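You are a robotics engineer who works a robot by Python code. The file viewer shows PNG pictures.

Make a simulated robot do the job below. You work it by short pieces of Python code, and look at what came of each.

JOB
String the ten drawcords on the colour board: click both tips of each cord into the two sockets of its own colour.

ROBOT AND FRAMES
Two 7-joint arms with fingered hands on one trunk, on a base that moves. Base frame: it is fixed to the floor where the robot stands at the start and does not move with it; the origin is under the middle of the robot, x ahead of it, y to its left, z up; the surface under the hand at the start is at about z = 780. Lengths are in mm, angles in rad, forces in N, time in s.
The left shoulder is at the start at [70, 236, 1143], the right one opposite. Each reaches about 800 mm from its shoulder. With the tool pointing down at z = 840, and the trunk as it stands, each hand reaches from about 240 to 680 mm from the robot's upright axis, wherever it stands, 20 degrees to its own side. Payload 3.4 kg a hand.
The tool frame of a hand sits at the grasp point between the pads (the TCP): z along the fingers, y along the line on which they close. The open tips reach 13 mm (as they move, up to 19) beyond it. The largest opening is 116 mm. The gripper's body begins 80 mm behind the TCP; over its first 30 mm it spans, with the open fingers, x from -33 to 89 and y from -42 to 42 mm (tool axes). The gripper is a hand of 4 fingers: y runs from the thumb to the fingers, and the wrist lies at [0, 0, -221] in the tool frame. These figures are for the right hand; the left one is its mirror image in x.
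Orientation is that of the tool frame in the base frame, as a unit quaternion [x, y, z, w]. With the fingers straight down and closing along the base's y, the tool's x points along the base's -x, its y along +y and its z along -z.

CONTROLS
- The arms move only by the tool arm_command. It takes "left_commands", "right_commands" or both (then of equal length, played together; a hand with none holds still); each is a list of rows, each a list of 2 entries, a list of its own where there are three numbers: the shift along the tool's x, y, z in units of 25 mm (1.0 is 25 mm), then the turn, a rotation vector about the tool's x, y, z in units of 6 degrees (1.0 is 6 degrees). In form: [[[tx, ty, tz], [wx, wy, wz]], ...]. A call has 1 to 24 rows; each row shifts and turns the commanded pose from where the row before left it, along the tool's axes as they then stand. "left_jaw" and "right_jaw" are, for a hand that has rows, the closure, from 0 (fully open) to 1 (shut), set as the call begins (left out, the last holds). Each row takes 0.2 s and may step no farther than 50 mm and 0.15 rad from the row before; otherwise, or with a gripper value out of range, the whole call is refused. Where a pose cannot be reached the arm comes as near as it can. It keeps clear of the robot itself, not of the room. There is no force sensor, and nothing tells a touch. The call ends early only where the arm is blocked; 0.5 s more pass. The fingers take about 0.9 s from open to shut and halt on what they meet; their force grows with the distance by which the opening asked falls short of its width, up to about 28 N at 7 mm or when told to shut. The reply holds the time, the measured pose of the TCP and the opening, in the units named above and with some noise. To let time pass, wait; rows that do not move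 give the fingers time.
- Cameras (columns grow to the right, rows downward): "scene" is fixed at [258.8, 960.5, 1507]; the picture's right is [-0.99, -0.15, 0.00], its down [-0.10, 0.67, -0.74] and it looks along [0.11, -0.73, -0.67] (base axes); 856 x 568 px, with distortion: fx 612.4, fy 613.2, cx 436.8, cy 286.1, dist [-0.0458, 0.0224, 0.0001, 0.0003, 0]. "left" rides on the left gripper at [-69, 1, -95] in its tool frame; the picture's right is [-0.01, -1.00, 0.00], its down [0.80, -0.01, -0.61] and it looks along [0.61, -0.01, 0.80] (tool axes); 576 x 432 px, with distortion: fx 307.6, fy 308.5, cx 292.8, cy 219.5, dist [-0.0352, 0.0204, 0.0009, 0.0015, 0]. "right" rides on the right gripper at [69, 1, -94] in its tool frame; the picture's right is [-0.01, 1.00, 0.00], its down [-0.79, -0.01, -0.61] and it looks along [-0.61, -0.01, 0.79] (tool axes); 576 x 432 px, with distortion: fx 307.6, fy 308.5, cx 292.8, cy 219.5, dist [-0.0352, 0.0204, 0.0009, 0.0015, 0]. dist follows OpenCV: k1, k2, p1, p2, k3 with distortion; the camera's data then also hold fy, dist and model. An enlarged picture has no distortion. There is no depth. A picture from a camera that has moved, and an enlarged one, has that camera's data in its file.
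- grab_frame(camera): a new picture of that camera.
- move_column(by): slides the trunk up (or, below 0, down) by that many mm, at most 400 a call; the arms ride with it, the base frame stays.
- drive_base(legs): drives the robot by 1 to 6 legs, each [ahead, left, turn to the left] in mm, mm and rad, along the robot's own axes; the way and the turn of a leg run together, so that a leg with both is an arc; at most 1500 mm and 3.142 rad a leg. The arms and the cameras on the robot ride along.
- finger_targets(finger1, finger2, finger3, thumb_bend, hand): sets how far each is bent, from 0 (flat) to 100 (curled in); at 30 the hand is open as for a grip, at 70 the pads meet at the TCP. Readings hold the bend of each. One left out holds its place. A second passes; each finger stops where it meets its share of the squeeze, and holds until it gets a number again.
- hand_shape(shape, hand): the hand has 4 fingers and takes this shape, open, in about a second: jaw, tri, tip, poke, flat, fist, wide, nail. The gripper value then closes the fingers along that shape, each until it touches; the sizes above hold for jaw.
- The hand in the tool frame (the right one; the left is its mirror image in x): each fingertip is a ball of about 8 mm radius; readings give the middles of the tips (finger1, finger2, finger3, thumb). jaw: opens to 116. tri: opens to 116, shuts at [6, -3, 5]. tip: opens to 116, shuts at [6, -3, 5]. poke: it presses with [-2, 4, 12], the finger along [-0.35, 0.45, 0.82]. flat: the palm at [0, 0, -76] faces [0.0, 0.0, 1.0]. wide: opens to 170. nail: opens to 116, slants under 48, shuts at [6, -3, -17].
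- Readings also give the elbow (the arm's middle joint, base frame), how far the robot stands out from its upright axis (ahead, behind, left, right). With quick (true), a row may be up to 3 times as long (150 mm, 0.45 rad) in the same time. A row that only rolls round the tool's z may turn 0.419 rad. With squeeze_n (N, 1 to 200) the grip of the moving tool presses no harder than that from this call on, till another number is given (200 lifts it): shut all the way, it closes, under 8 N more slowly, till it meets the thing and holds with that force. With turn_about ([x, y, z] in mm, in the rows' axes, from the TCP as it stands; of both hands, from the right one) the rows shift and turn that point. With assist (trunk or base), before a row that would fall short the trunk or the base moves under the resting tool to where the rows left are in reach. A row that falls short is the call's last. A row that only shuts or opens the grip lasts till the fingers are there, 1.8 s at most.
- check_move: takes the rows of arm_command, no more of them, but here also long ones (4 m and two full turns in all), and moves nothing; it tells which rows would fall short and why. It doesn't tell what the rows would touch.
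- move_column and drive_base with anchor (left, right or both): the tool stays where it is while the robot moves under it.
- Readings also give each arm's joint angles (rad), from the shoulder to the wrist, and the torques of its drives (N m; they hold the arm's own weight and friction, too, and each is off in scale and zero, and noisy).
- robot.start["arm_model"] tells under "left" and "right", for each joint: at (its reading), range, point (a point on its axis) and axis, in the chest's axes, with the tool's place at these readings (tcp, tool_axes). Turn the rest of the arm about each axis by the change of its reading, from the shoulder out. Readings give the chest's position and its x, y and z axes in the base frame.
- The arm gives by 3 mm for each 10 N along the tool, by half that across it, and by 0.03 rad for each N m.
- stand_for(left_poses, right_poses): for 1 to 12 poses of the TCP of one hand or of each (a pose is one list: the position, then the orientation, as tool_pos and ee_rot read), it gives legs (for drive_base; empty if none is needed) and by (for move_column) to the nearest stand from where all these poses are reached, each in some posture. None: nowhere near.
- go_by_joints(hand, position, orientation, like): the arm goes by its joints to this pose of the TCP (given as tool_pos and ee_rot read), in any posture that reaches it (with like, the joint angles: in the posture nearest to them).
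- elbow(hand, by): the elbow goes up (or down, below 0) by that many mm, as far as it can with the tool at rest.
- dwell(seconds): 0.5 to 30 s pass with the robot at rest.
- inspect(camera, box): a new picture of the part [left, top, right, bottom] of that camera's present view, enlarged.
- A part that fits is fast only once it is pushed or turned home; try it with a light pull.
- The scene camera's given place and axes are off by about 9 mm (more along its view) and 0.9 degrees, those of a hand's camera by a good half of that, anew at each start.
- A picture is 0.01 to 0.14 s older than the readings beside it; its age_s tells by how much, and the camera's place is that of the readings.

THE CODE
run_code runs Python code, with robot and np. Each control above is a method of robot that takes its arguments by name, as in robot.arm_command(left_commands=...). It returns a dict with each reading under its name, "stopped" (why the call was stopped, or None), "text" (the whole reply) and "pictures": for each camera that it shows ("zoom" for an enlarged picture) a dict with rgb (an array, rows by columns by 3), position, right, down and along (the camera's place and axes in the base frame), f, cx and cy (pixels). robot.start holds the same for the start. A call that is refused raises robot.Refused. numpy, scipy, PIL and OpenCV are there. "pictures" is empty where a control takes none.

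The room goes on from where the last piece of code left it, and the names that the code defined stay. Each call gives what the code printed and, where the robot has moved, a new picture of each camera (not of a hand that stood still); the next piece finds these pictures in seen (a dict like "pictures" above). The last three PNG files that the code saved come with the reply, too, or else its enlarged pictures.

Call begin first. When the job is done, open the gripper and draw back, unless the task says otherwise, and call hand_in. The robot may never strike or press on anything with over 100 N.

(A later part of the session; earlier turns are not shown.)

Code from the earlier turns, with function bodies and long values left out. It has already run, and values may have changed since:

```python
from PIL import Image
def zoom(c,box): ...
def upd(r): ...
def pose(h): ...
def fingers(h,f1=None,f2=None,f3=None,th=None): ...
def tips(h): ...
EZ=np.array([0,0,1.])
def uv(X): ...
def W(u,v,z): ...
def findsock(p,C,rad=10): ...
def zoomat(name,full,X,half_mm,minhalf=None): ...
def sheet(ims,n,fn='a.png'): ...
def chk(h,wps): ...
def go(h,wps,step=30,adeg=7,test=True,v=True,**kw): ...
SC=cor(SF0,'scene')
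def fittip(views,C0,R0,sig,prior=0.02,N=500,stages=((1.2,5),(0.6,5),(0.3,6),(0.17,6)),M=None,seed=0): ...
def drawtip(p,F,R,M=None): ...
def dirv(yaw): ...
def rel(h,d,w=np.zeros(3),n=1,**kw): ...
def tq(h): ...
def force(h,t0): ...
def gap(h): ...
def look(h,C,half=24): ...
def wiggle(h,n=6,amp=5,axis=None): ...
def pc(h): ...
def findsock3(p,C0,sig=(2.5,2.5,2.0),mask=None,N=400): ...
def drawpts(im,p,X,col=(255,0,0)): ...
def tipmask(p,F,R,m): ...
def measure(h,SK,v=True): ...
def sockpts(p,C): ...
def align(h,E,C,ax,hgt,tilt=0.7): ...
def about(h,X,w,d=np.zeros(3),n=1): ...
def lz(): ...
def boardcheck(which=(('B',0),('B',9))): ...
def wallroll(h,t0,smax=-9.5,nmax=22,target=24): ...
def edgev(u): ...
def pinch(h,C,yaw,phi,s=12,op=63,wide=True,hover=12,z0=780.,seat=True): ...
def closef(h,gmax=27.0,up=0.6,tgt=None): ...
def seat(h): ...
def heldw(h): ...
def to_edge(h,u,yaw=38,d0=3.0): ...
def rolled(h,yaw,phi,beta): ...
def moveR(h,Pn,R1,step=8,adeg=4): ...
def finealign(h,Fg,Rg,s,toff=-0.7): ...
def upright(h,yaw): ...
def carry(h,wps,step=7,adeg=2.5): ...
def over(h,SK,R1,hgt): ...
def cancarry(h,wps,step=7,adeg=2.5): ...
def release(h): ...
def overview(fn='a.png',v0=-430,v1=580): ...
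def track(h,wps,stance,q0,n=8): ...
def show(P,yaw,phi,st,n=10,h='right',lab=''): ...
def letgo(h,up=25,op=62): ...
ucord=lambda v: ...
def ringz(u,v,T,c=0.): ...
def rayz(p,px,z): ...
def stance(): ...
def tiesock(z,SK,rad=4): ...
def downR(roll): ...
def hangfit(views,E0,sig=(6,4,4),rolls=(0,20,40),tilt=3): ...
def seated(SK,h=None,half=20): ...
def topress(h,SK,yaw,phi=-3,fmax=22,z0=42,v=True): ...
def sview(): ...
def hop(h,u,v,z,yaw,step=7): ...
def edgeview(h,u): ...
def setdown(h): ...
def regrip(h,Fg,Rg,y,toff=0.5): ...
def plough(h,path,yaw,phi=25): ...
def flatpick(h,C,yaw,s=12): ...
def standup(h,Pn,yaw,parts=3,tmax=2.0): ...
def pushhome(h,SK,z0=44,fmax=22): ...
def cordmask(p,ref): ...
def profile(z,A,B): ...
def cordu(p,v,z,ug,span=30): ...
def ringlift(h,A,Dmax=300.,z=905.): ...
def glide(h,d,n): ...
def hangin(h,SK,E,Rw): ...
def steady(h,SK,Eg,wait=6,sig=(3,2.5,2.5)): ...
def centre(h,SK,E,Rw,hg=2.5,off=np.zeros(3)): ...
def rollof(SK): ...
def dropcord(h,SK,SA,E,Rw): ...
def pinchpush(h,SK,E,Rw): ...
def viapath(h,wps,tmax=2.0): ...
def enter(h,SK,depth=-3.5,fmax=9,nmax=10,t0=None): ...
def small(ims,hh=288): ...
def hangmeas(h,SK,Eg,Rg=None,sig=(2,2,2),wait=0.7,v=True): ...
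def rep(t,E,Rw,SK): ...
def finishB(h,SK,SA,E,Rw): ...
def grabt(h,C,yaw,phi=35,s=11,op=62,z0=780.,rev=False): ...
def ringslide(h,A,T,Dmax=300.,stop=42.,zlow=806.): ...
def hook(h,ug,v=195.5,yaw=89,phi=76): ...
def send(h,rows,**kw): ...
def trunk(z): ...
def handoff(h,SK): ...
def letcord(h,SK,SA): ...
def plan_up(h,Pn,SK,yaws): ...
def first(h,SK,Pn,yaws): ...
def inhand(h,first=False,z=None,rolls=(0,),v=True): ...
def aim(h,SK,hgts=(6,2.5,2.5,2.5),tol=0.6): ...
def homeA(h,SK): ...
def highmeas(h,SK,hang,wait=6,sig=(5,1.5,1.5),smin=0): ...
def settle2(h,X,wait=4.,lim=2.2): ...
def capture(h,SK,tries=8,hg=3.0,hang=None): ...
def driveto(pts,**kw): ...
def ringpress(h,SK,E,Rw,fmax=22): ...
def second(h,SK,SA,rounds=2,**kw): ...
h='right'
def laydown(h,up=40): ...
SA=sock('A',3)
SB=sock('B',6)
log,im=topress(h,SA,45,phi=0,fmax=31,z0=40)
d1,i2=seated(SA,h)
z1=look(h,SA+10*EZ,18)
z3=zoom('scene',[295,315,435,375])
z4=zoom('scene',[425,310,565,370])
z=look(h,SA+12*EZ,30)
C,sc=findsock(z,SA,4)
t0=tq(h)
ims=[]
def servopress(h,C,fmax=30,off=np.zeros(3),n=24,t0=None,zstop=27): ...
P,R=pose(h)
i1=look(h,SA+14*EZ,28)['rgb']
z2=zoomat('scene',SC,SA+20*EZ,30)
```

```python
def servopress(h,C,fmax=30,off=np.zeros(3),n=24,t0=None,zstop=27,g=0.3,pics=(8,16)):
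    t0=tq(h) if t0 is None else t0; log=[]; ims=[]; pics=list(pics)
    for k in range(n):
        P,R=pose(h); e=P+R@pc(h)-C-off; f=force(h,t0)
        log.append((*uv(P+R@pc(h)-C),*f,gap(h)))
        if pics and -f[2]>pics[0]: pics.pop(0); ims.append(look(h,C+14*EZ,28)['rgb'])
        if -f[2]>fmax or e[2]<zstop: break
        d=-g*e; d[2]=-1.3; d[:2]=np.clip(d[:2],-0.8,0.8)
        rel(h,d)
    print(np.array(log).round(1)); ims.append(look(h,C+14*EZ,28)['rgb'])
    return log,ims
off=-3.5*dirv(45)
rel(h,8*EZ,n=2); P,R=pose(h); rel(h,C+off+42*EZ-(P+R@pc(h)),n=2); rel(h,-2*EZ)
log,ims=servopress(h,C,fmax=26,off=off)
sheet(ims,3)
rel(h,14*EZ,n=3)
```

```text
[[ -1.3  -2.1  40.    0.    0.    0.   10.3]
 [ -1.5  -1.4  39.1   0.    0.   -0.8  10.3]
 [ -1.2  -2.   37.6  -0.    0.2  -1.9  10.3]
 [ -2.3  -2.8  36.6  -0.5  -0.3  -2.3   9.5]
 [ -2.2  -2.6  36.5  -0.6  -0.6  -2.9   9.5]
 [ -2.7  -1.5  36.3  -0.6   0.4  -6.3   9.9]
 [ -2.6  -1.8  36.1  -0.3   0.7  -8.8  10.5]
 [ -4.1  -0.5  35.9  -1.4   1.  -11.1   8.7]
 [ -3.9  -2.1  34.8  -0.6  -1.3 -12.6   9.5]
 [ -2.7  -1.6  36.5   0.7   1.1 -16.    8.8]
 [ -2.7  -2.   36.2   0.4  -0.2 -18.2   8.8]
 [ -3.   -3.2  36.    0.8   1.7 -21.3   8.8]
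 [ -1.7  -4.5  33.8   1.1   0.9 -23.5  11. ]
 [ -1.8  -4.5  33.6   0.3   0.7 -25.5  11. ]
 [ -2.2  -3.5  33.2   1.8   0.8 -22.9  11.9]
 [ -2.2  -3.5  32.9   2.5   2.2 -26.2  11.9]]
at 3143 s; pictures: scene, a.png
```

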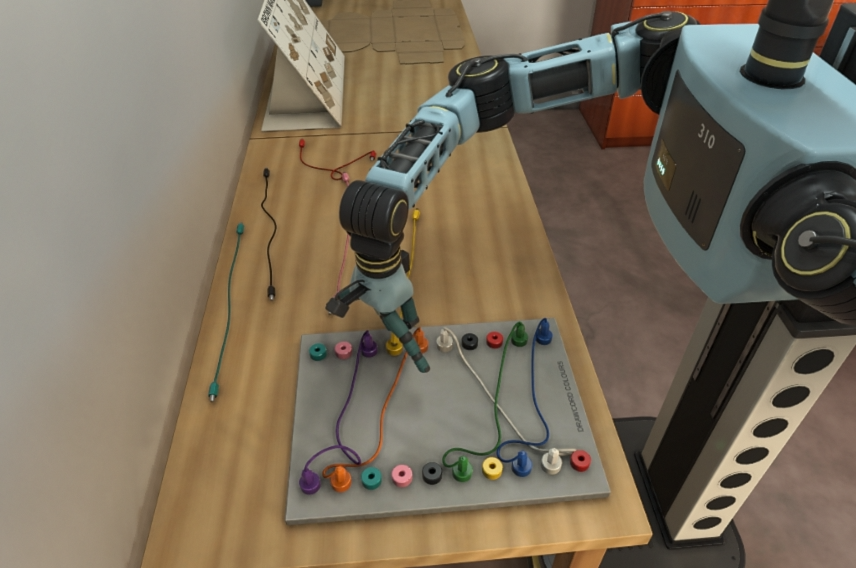

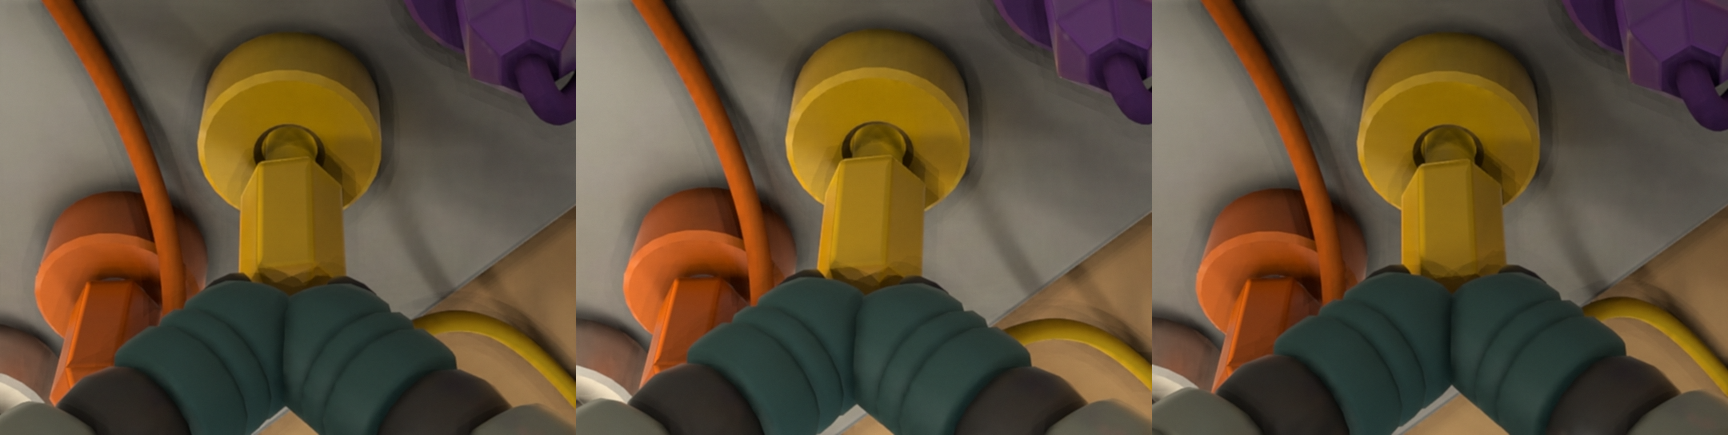

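```python
fingers(h,f2=58,f3=58)
go(h,[(SA+W(0,0,70),45,0),(SA+W(0,-35,60),100,20)],v=False)
z1=tiesock(look(h,SA+14*EZ,24),SA)[0]; z2=tiesock(zoomat('scene',SC,SA+14*EZ,30),SA,2)[0]
res=[]
for k,ro in enumerate((0,15,30,45)):
    o=fittip([z1,z2],SA+17*EZ,downR(ro),[2,1,1,10,5,5],prior=0.01,N=300,stages=((1.2,4),(0.8,4),(0.4,4),(0.2,5)),seed=k); res.append(o)
    print(uv(o[0]-SA),uv(o[1][:,0]),'%.2f'%o[2])
F,Rw,sc,mu=max(res,key=lambda o:o[2])
sheet([drawtip(z1,F,Rw),drawtip(z2,F,Rw)],2)
```

```text
[-0.79 -1.25  5.18] [ 0.09  0.15 -0.98] 4.85
[-0.77 -1.29  5.  ] [ 0.1   0.15 -0.98] 4.91
[-0.78 -1.28  5.02] [ 0.1   0.15 -0.98] 4.91
[-0.69 -0.62  5.46] [ 0.1   0.19 -0.98] 4.66
at 3147 s; pictures: scene, right, a.png
```

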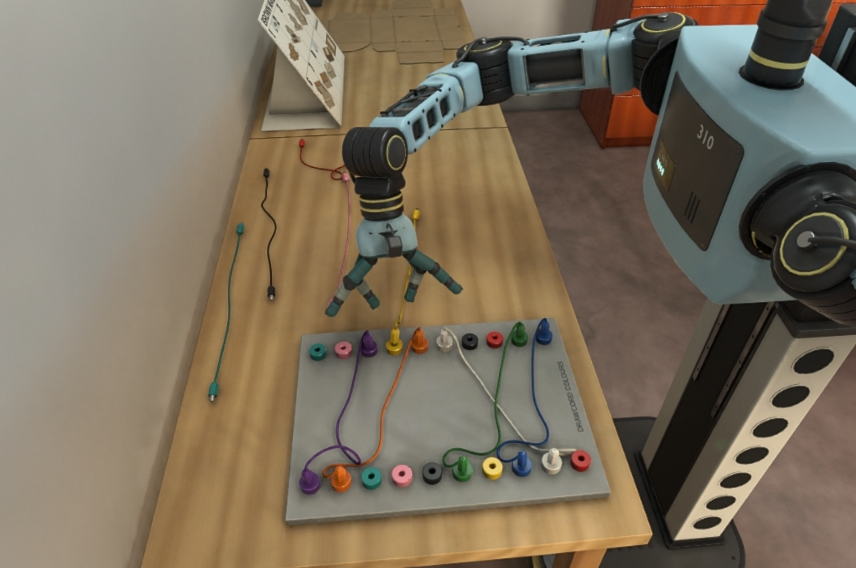

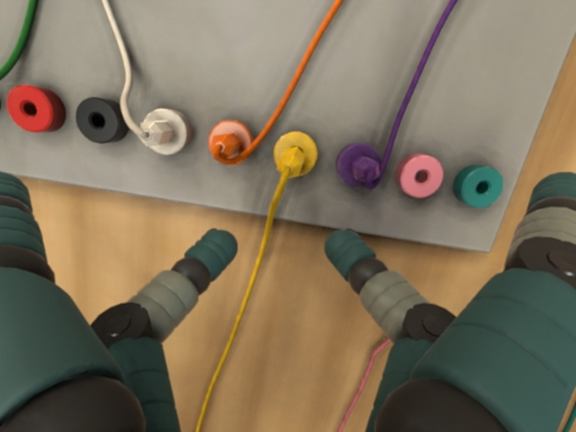

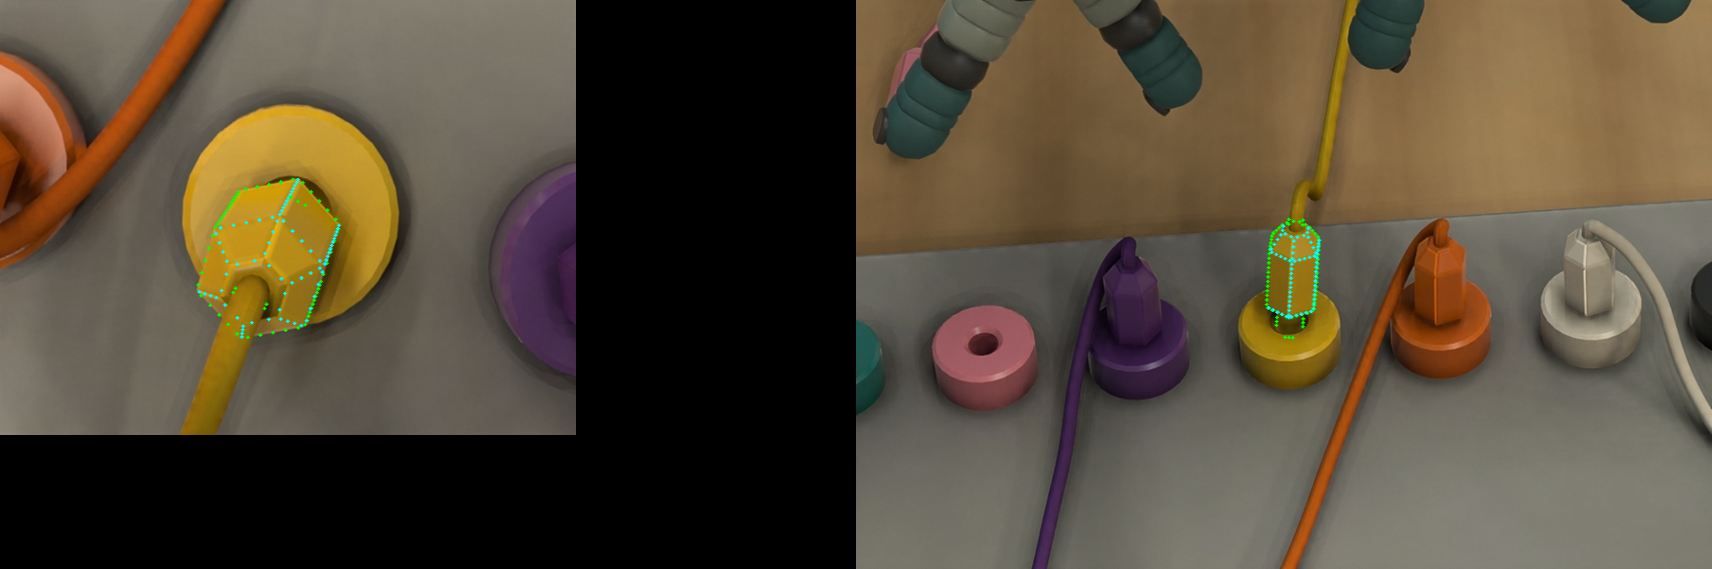

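```python
E=F+10*Rw[:,0]
fingers(h,f2=62.5,f3=62.5)
print(chk(h,[(SA+W(0,-10,65),140,0),(SA+W(0,0,22),140,0)]))
go(h,[(SA+W(0,-10,65),140,0)])
G=F-14*Rw[:,0]
P,R=pose(h); z=look(h,SA+14*EZ,30); C,sc=findsock(z,SA,4); print(uv(C-SA))
G=G+(C-SA); P,R=pose(h); rel(h,G+30*EZ-(P+R@pc(h)),n=3); P,R=pose(h); rel(h,G-(P+R@pc(h)),n=6)
i0=look(h,SA+14*EZ,28)['rgb']
closef(h,up=0,tgt=71); fingers(h,f2=74,f3=74); i1=look(h,SA+14*EZ,28)['rgb']
P,R=pose(h); print(uv(P+R@pc(h)-C),gap(h))
sheet([i0,i1],2)
```

```text
(True, 'every row is in reach')
right pinch [493.58 238.28 870.76] err [-0.23 -0.22 -0.23] yaw 140.2 phi 0.1 q [ 1.44  0.24 -1.56  1.44  1.44 -1.53  0.31] elb [ 338.  -22. 1112.]
[ 0.43 -0.36  0.  ]
 closed 0 [-19.3  12.6   5.9 -18.9 -12.1   5.7]
[-0.49 -1.23 16.77] 23.799999999999997
at 3154 s; pictures: scene, right, a.png
```

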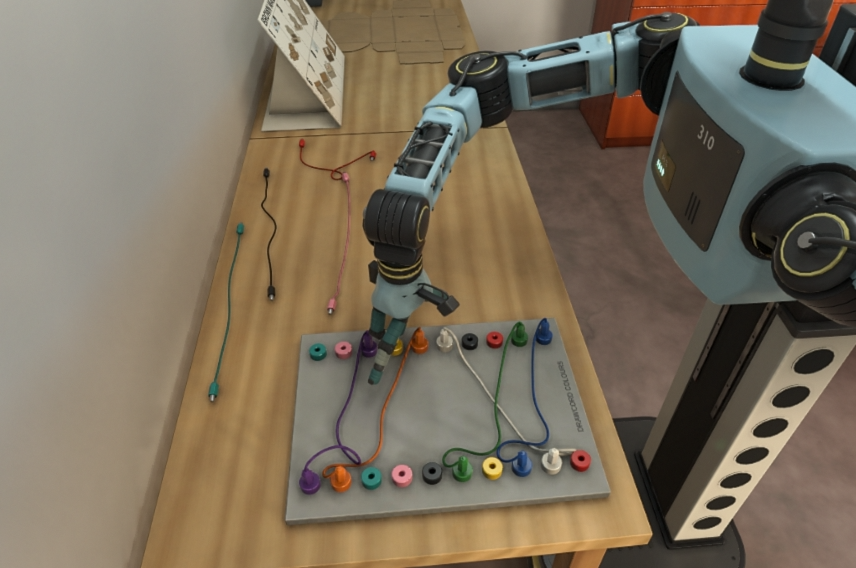

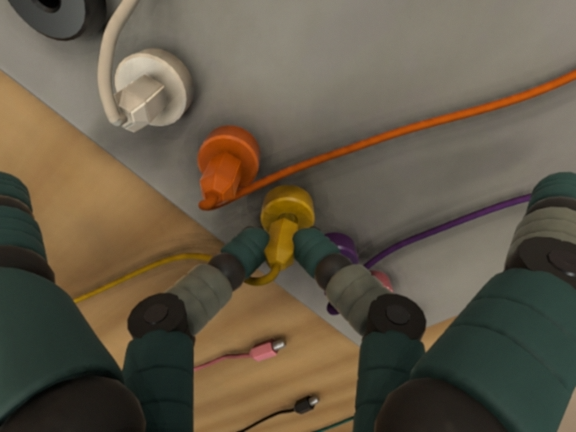

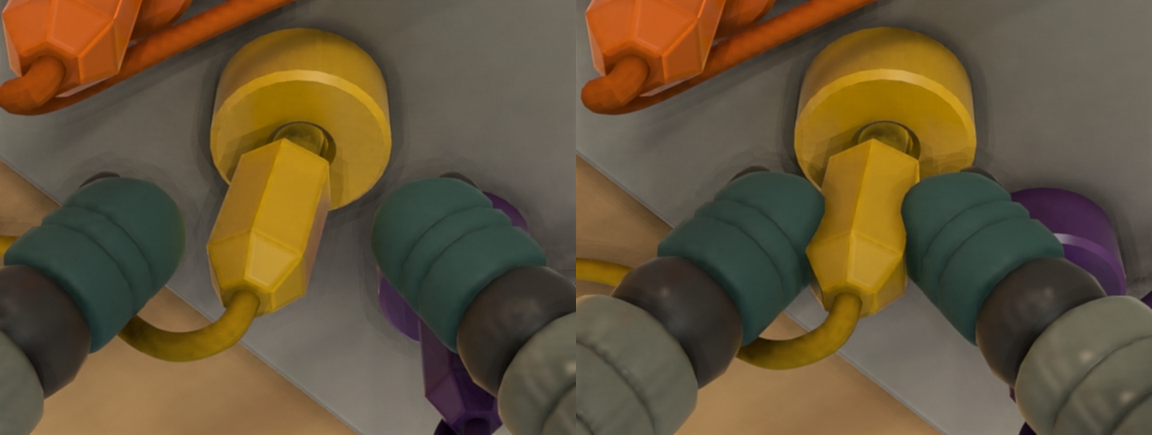

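```python
rel(h,2.5*dirv(50),n=2); t0=tq(h); ims=[look(h,SA+14*EZ,28)['rgb']]; log=[]
for k in range(8):
    rel(h,-1.5*EZ); f=force(h,t0); P,R=pose(h); log.append((*uv(P+R@pc(h)-C),*f,gap(h)))
    if k==3: ims.append(look(h,SA+14*EZ,28)['rgb'])
    if -f[2]>12 or log[-1][2]<10.5: break
ims.append(look(h,SA+14*EZ,28)['rgb']); print(np.array(log).round(1)); sheet(ims,3)
```

```text
[[ -0.1  -0.3  16.1  -1.1  -1.1  -1.1  23.8]
 [ -0.2  -0.3  16.7  -0.2   0.1  -5.6  22.7]
 [  0.3   0.2  15.8  -1.1  -1.3  -6.2  22.7]
 [ -0.5  -0.9  13.5  -1.4  -1.4  -4.5  22.7]
 [  0.1  -0.5  12.1  -0.2  -0.5  -5.1  22.7]
 [ -1.8   0.2  11.4  -1.1  -0.7  -7.   22.7]
 [  0.3   0.5  10.9  -1.3  -0.5 -10.   22.7]
 [ -1.    1.1  10.4  -1.9  -0.4 -11.7  22.7]]
at 3159 s; pictures: scene, right, a.png
```

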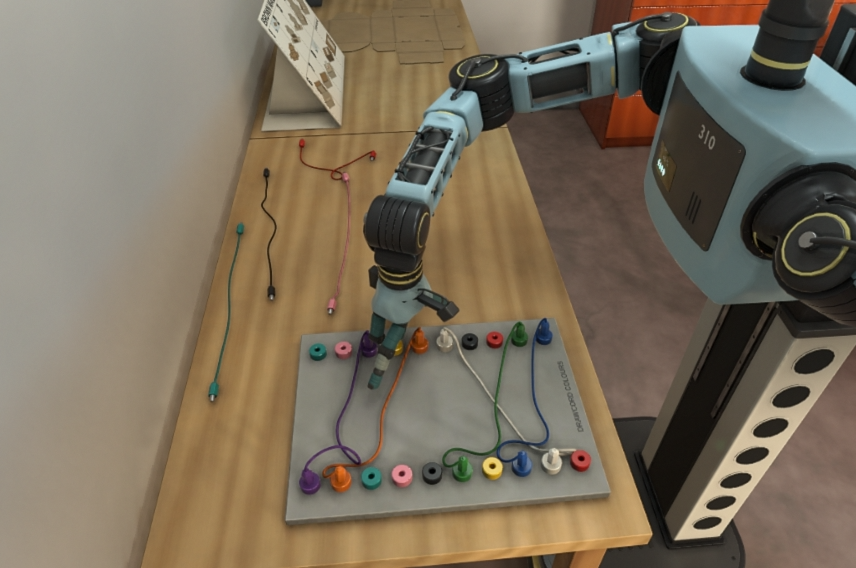

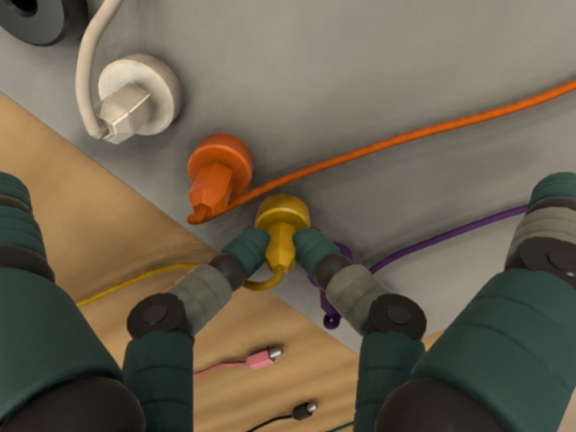

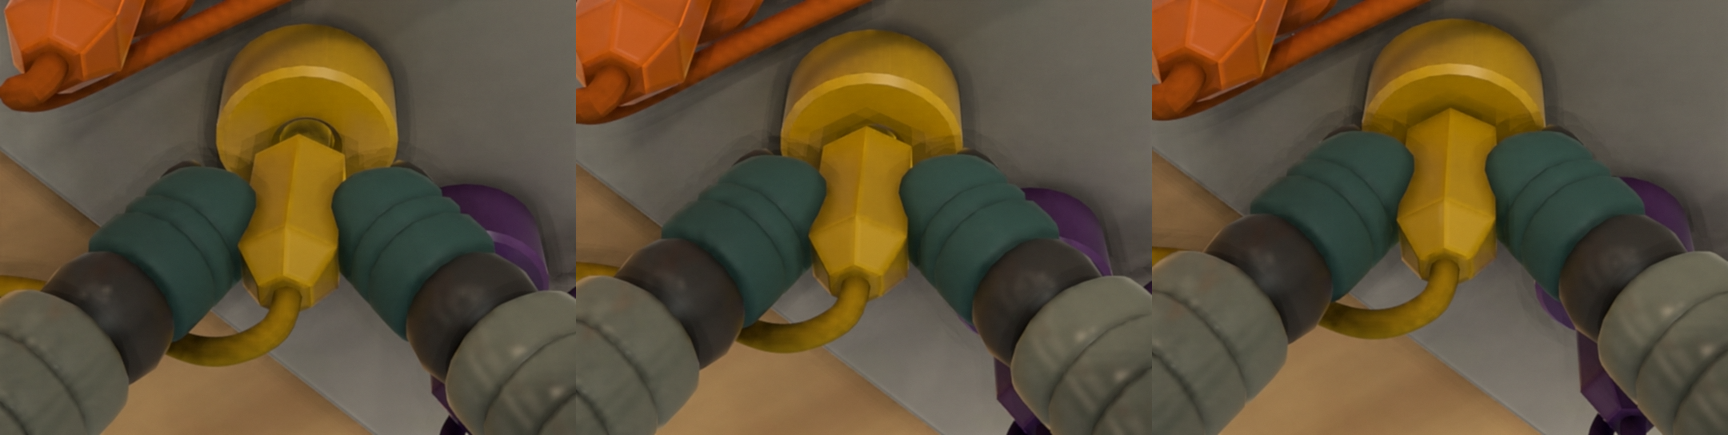

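```python
rel(h,3*EZ)
ims=homeA(h,SA); sheet(ims,2)
z=robot.grab_frame(camera='scene')['pictures']['scene']
overview('b.png')
```

```text
press 40.1/0 38.1/-0 37.8/0 35.7/0 33.8/3 33.0/5 32.0/7 31.1/11 30.1/13 30.5/19 30.3/22 30.0/23 gap 13.4
 shoulder-socket [0.03 0.02 0.55] axis [-0.04 -0.05 -1.  ] sc 3.39
at 3177 s; pictures: scene, right, a.png, b.png
```

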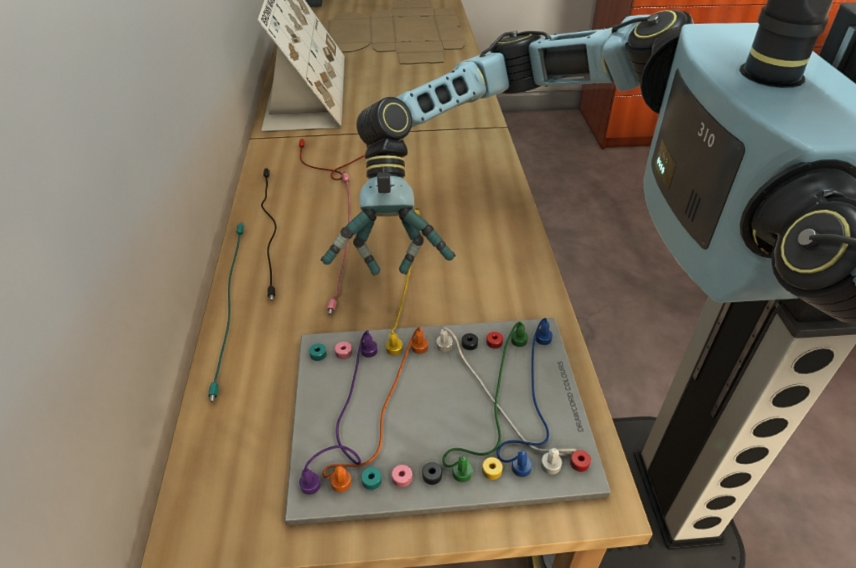

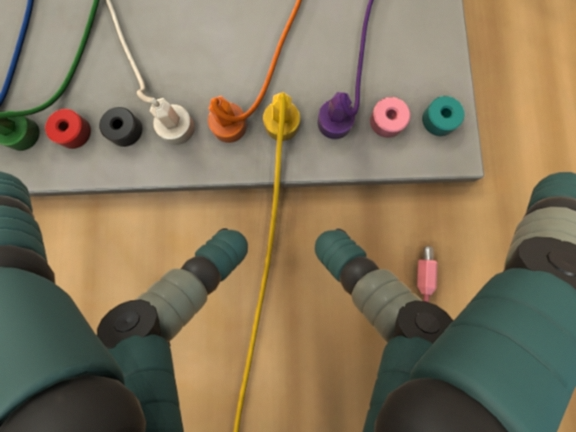

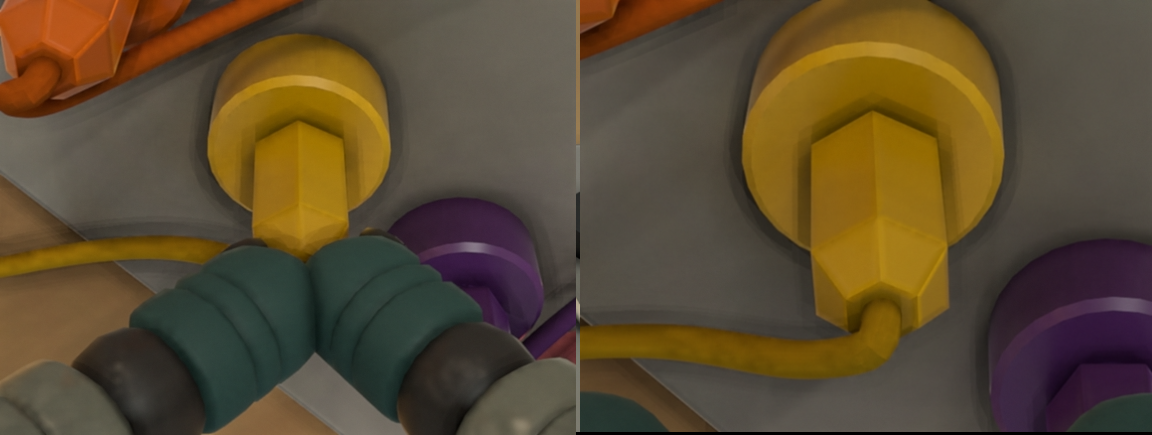

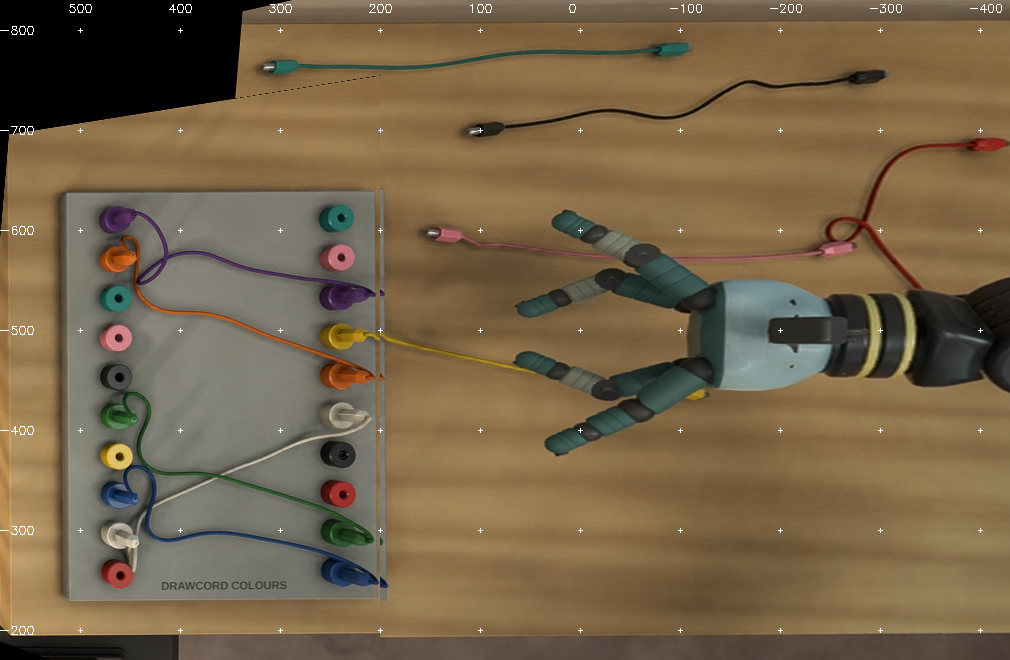

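```python
T=W(438,-100,786)
ims=hook(h,487); sheet(ims,3)
```

```text
cord at u 492.5 contrast 71
 press 5 [493.67 186.47 786.48] [ 0.87  1.79 -5.26]
 at [493.   191.81 785.78] [ 1.79  2.32 -0.44]
 closed 0 [-19.3   7.4   3.  -18.8  -7.    3.2]
 gap 12.5
 gap 12.5
at 3190 s; pictures: scene, right, a.png
```

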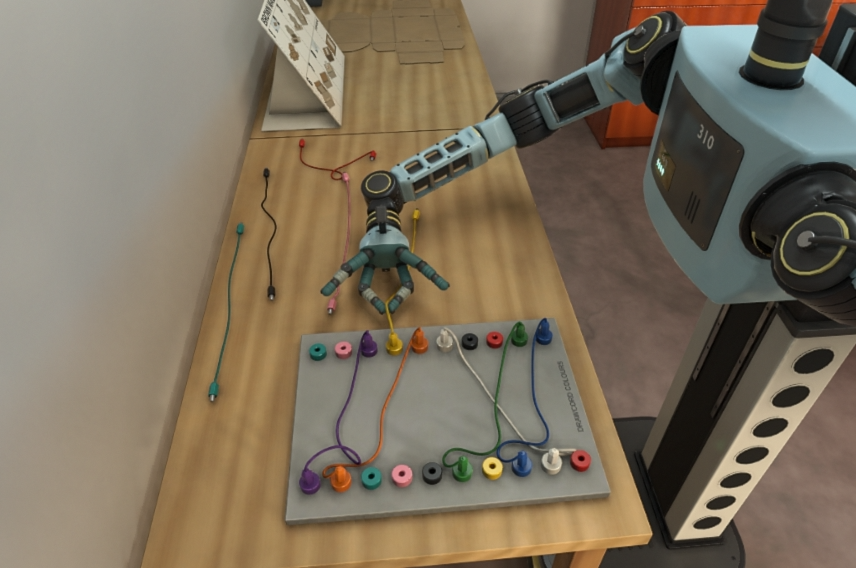

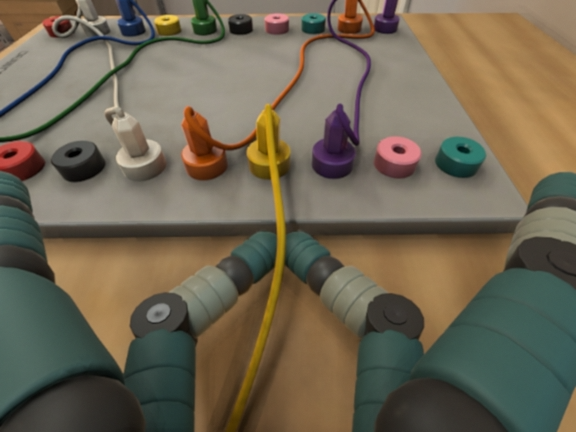

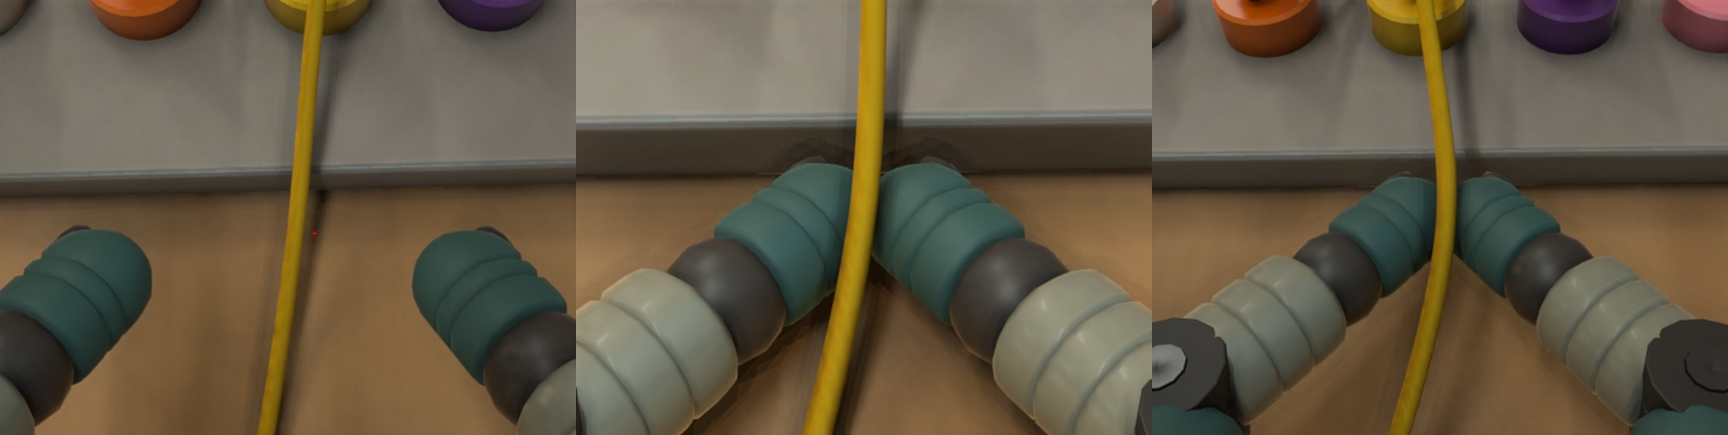

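```python
T=rayz(SC,(416,220),786); print(uv(T))
ims=ringslide(h,SA,T)
i3=ringlift(h,SA)
sheet(ims+[i3],3)
```

```text
[439.78 -87.34 786.  ]
 gaps 12.5 12.5 L 340
right pinch [449.09 -36.36 905.52] err [-0.42  1.41  0.52] yaw 80.8 phi 15.0 q [ 1.21  1.24 -1.22  1.9   1.65 -1.43  0.78] elb [ 177. -233. 1119.]
at 3203 s; pictures: scene, right, a.png
```

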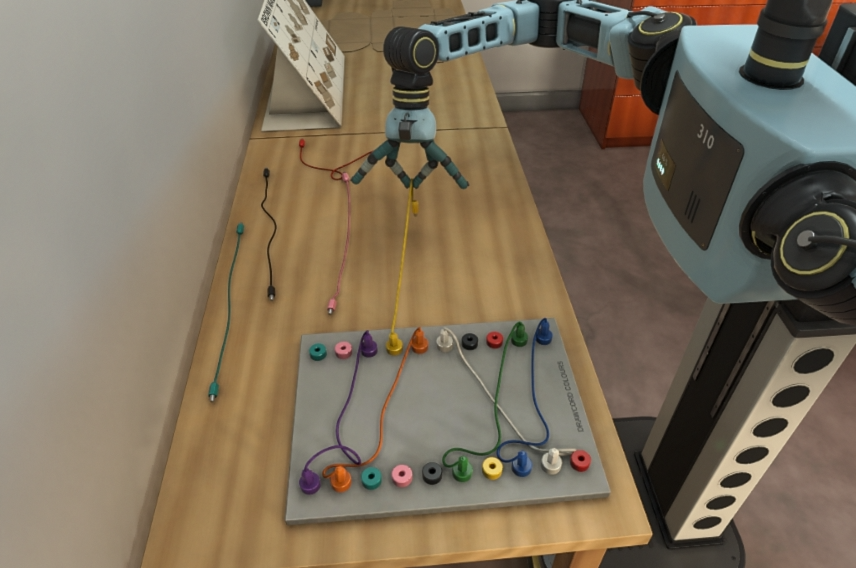

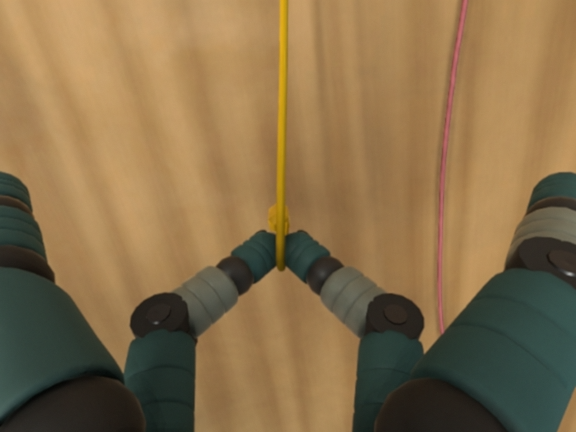

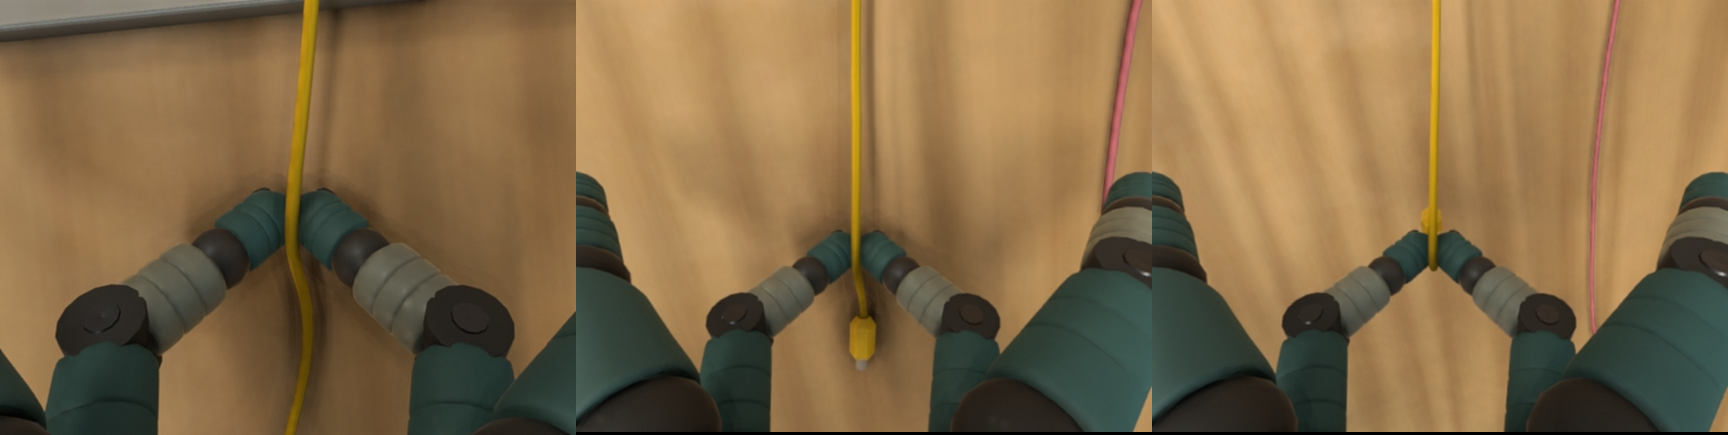

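```python
go(h,[(W(455,40,985),85,8),(W(450,150,1010),95,3),(W(430,260,1005),105,0)],step=12)
driveto([(-68,270),(-68,448)],anchor='right')
trunk(1180)
go(h,[(W(405,370,975),110,0),(SB+8*dirv(113)+106*EZ,113,0)],step=10)
upd(robot.dwell(seconds=1))
```

```text
right pinch [ 431.67  258.29 1004.4 ] err [ 1.67 -1.71 -0.6 ] yaw 104.9 phi -0.3 q [ 1.63  0.21 -1.4   1.6   1.63 -1.75  1.13] elb [ 340.  -13. 1174.]
 base -72 275 -1 pinch [ 431.77  258.67 1004.3 ] q [ 1.63  0.16 -1.41  1.31  1.58 -1.75  0.89]
 base -65 441 -1 pinch [ 429.49  258.17 1004.93] q [ 1.59  0.69 -1.36  1.67  1.6  -1.79  0.7 ]
 chest z 1181
right pinch [371.7  473.98 912.85] err [-0.68 -0.49  0.86] yaw 113.1 phi 0.2 q [ 1.42  0.12 -1.52  1.51  1.42 -1.59  0.97] elb [ 276.  197. 1139.]
at 3230 s; pictures: scene, right, left
```

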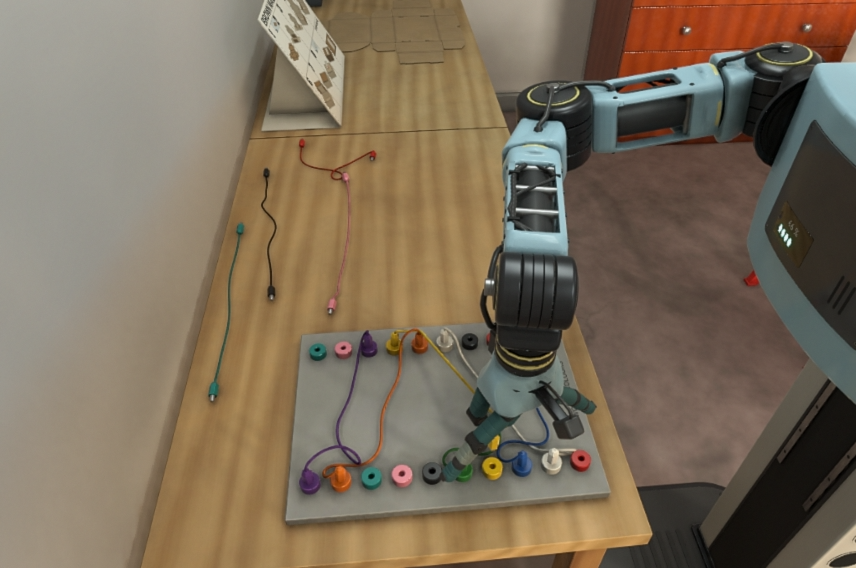

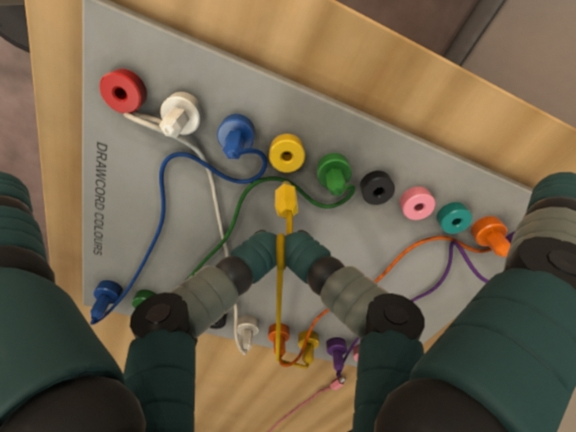

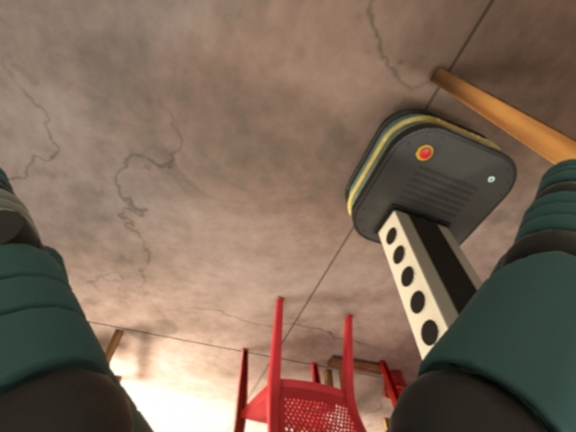

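```python
z1=zoom('scene',[350,305,480,391]); z2=look(h,SA+W(-20,0,20),70)
sheet([z1['rgb'],z2['rgb']],2)
```

```text
at 3233 s; pictures: a.png
```

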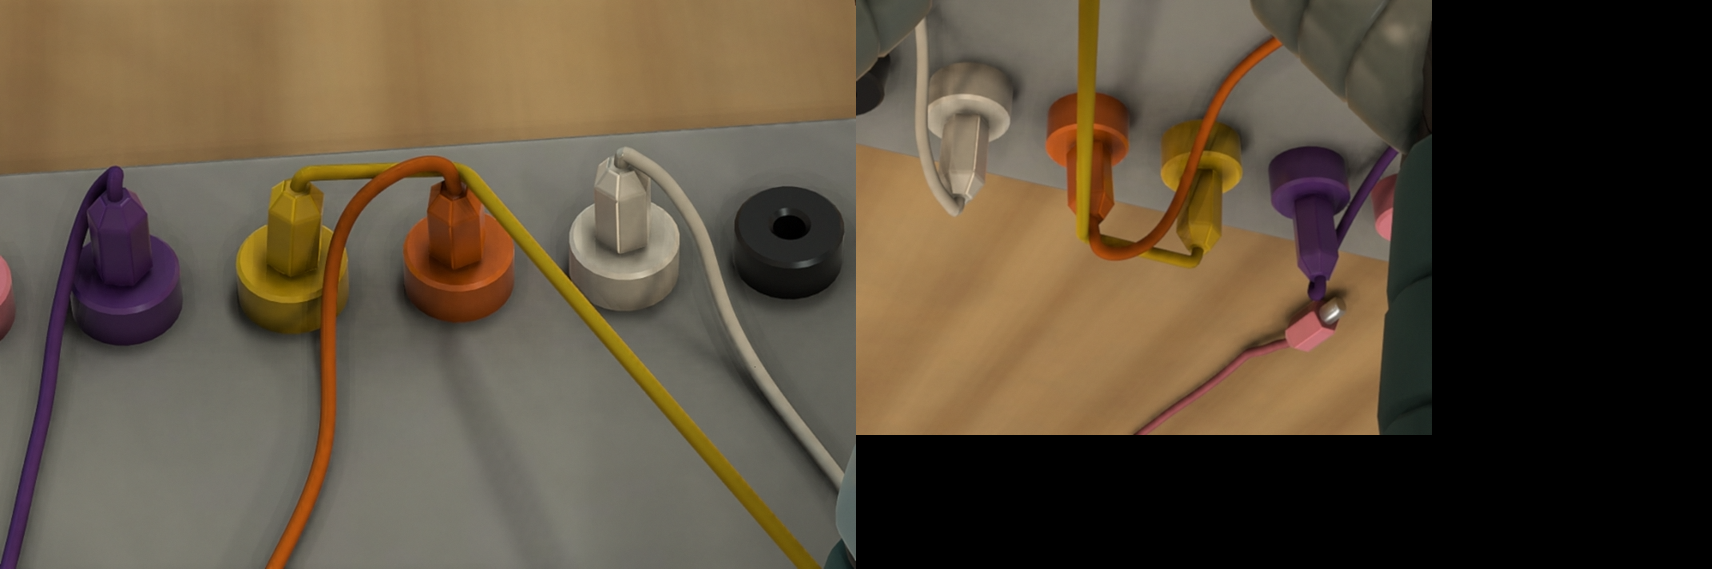

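```python
trunk(1290)
go(h,[(W(385,450,965),113,0),(W(415,390,1035),113,0),(W(450,320,1075),113,0),(W(485,262,1092),113,0)],step=9)
upd(robot.dwell(seconds=0.7))
z1=zoom('scene',[330,200,560,391]); z2=look(h,SA+W(-20,0,20),90)
sheet([z1['rgb'],z2['rgb']],2)
```

```text
chest z 1290
right pinch [ 483.69  261.53 1088.95] err [-1.31 -0.47 -3.05] yaw 113.0 phi 0.2 q [ 1.55  0.58 -1.45  1.41  1.54 -1.67  0.41] elb [ 249.   76. 1286.]
at 3248 s; pictures: scene, right, left, a.png
```

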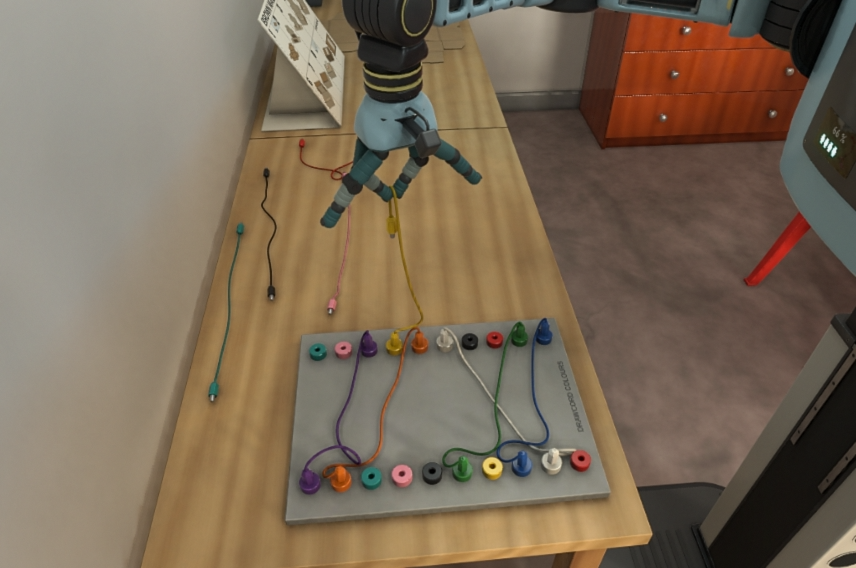

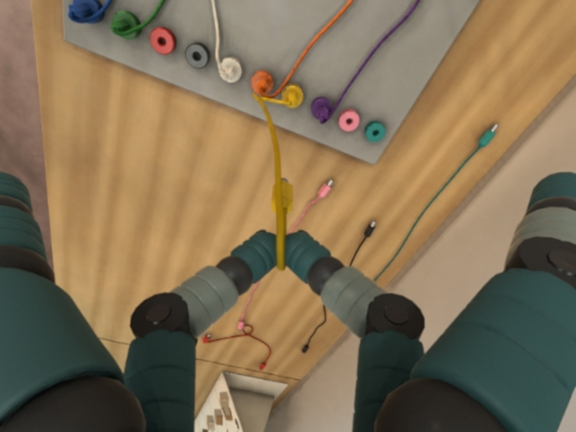

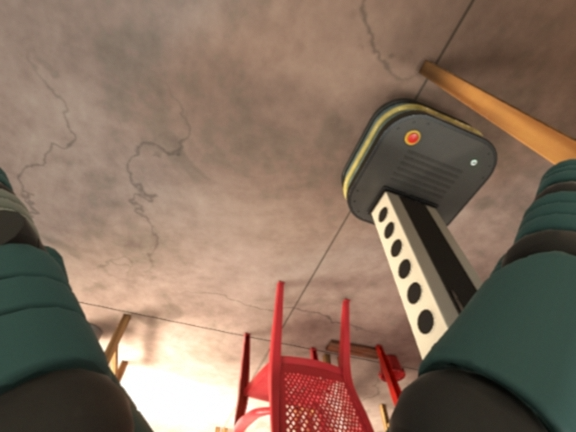

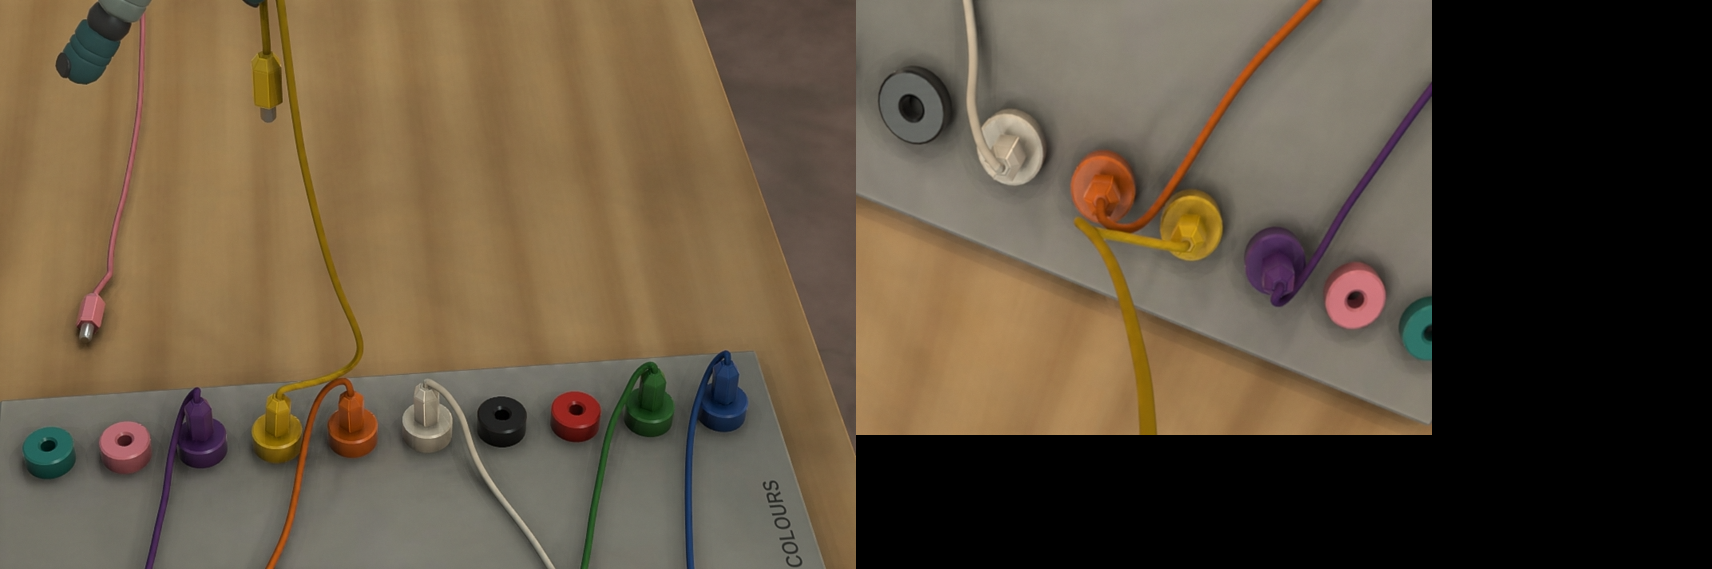

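```python
go(h,[(W(495,275,1116),113,0),(W(503,345,1098),113,0),(W(495,410,1060),113,0),(W(465,455,1015),113,0)],step=9)
z1=zoom('scene',[330,260,560,420])
go(h,[(W(420,472,965),113,0),(SB+8*dirv(113)+108*EZ,113,0)],step=9)
trunk(1180)
upd(robot.dwell(seconds=0.7)); z2=look(h,SA+W(-20,0,20),90)
sheet([z1['rgb'],z2['rgb']],2)
```

```text
right pinch [ 465.18  455.66 1015.37] err [0.18 0.66 0.37] yaw 113.0 phi -0.5 q [ 1.42  0.01 -1.51  1.05  1.41 -1.55  0.63] elb [ 274.  227. 1253.]
right pinch [371.88 471.84 913.63] err [-0.5  -2.62 -0.36] yaw 113.0 phi -0.1 q [ 1.24  0.09 -1.66  1.38  1.26 -1.4   0.92] elb [ 265.  204. 1202.]
 chest z 1181
at 3266 s; pictures: scene, right, left, a.png
```

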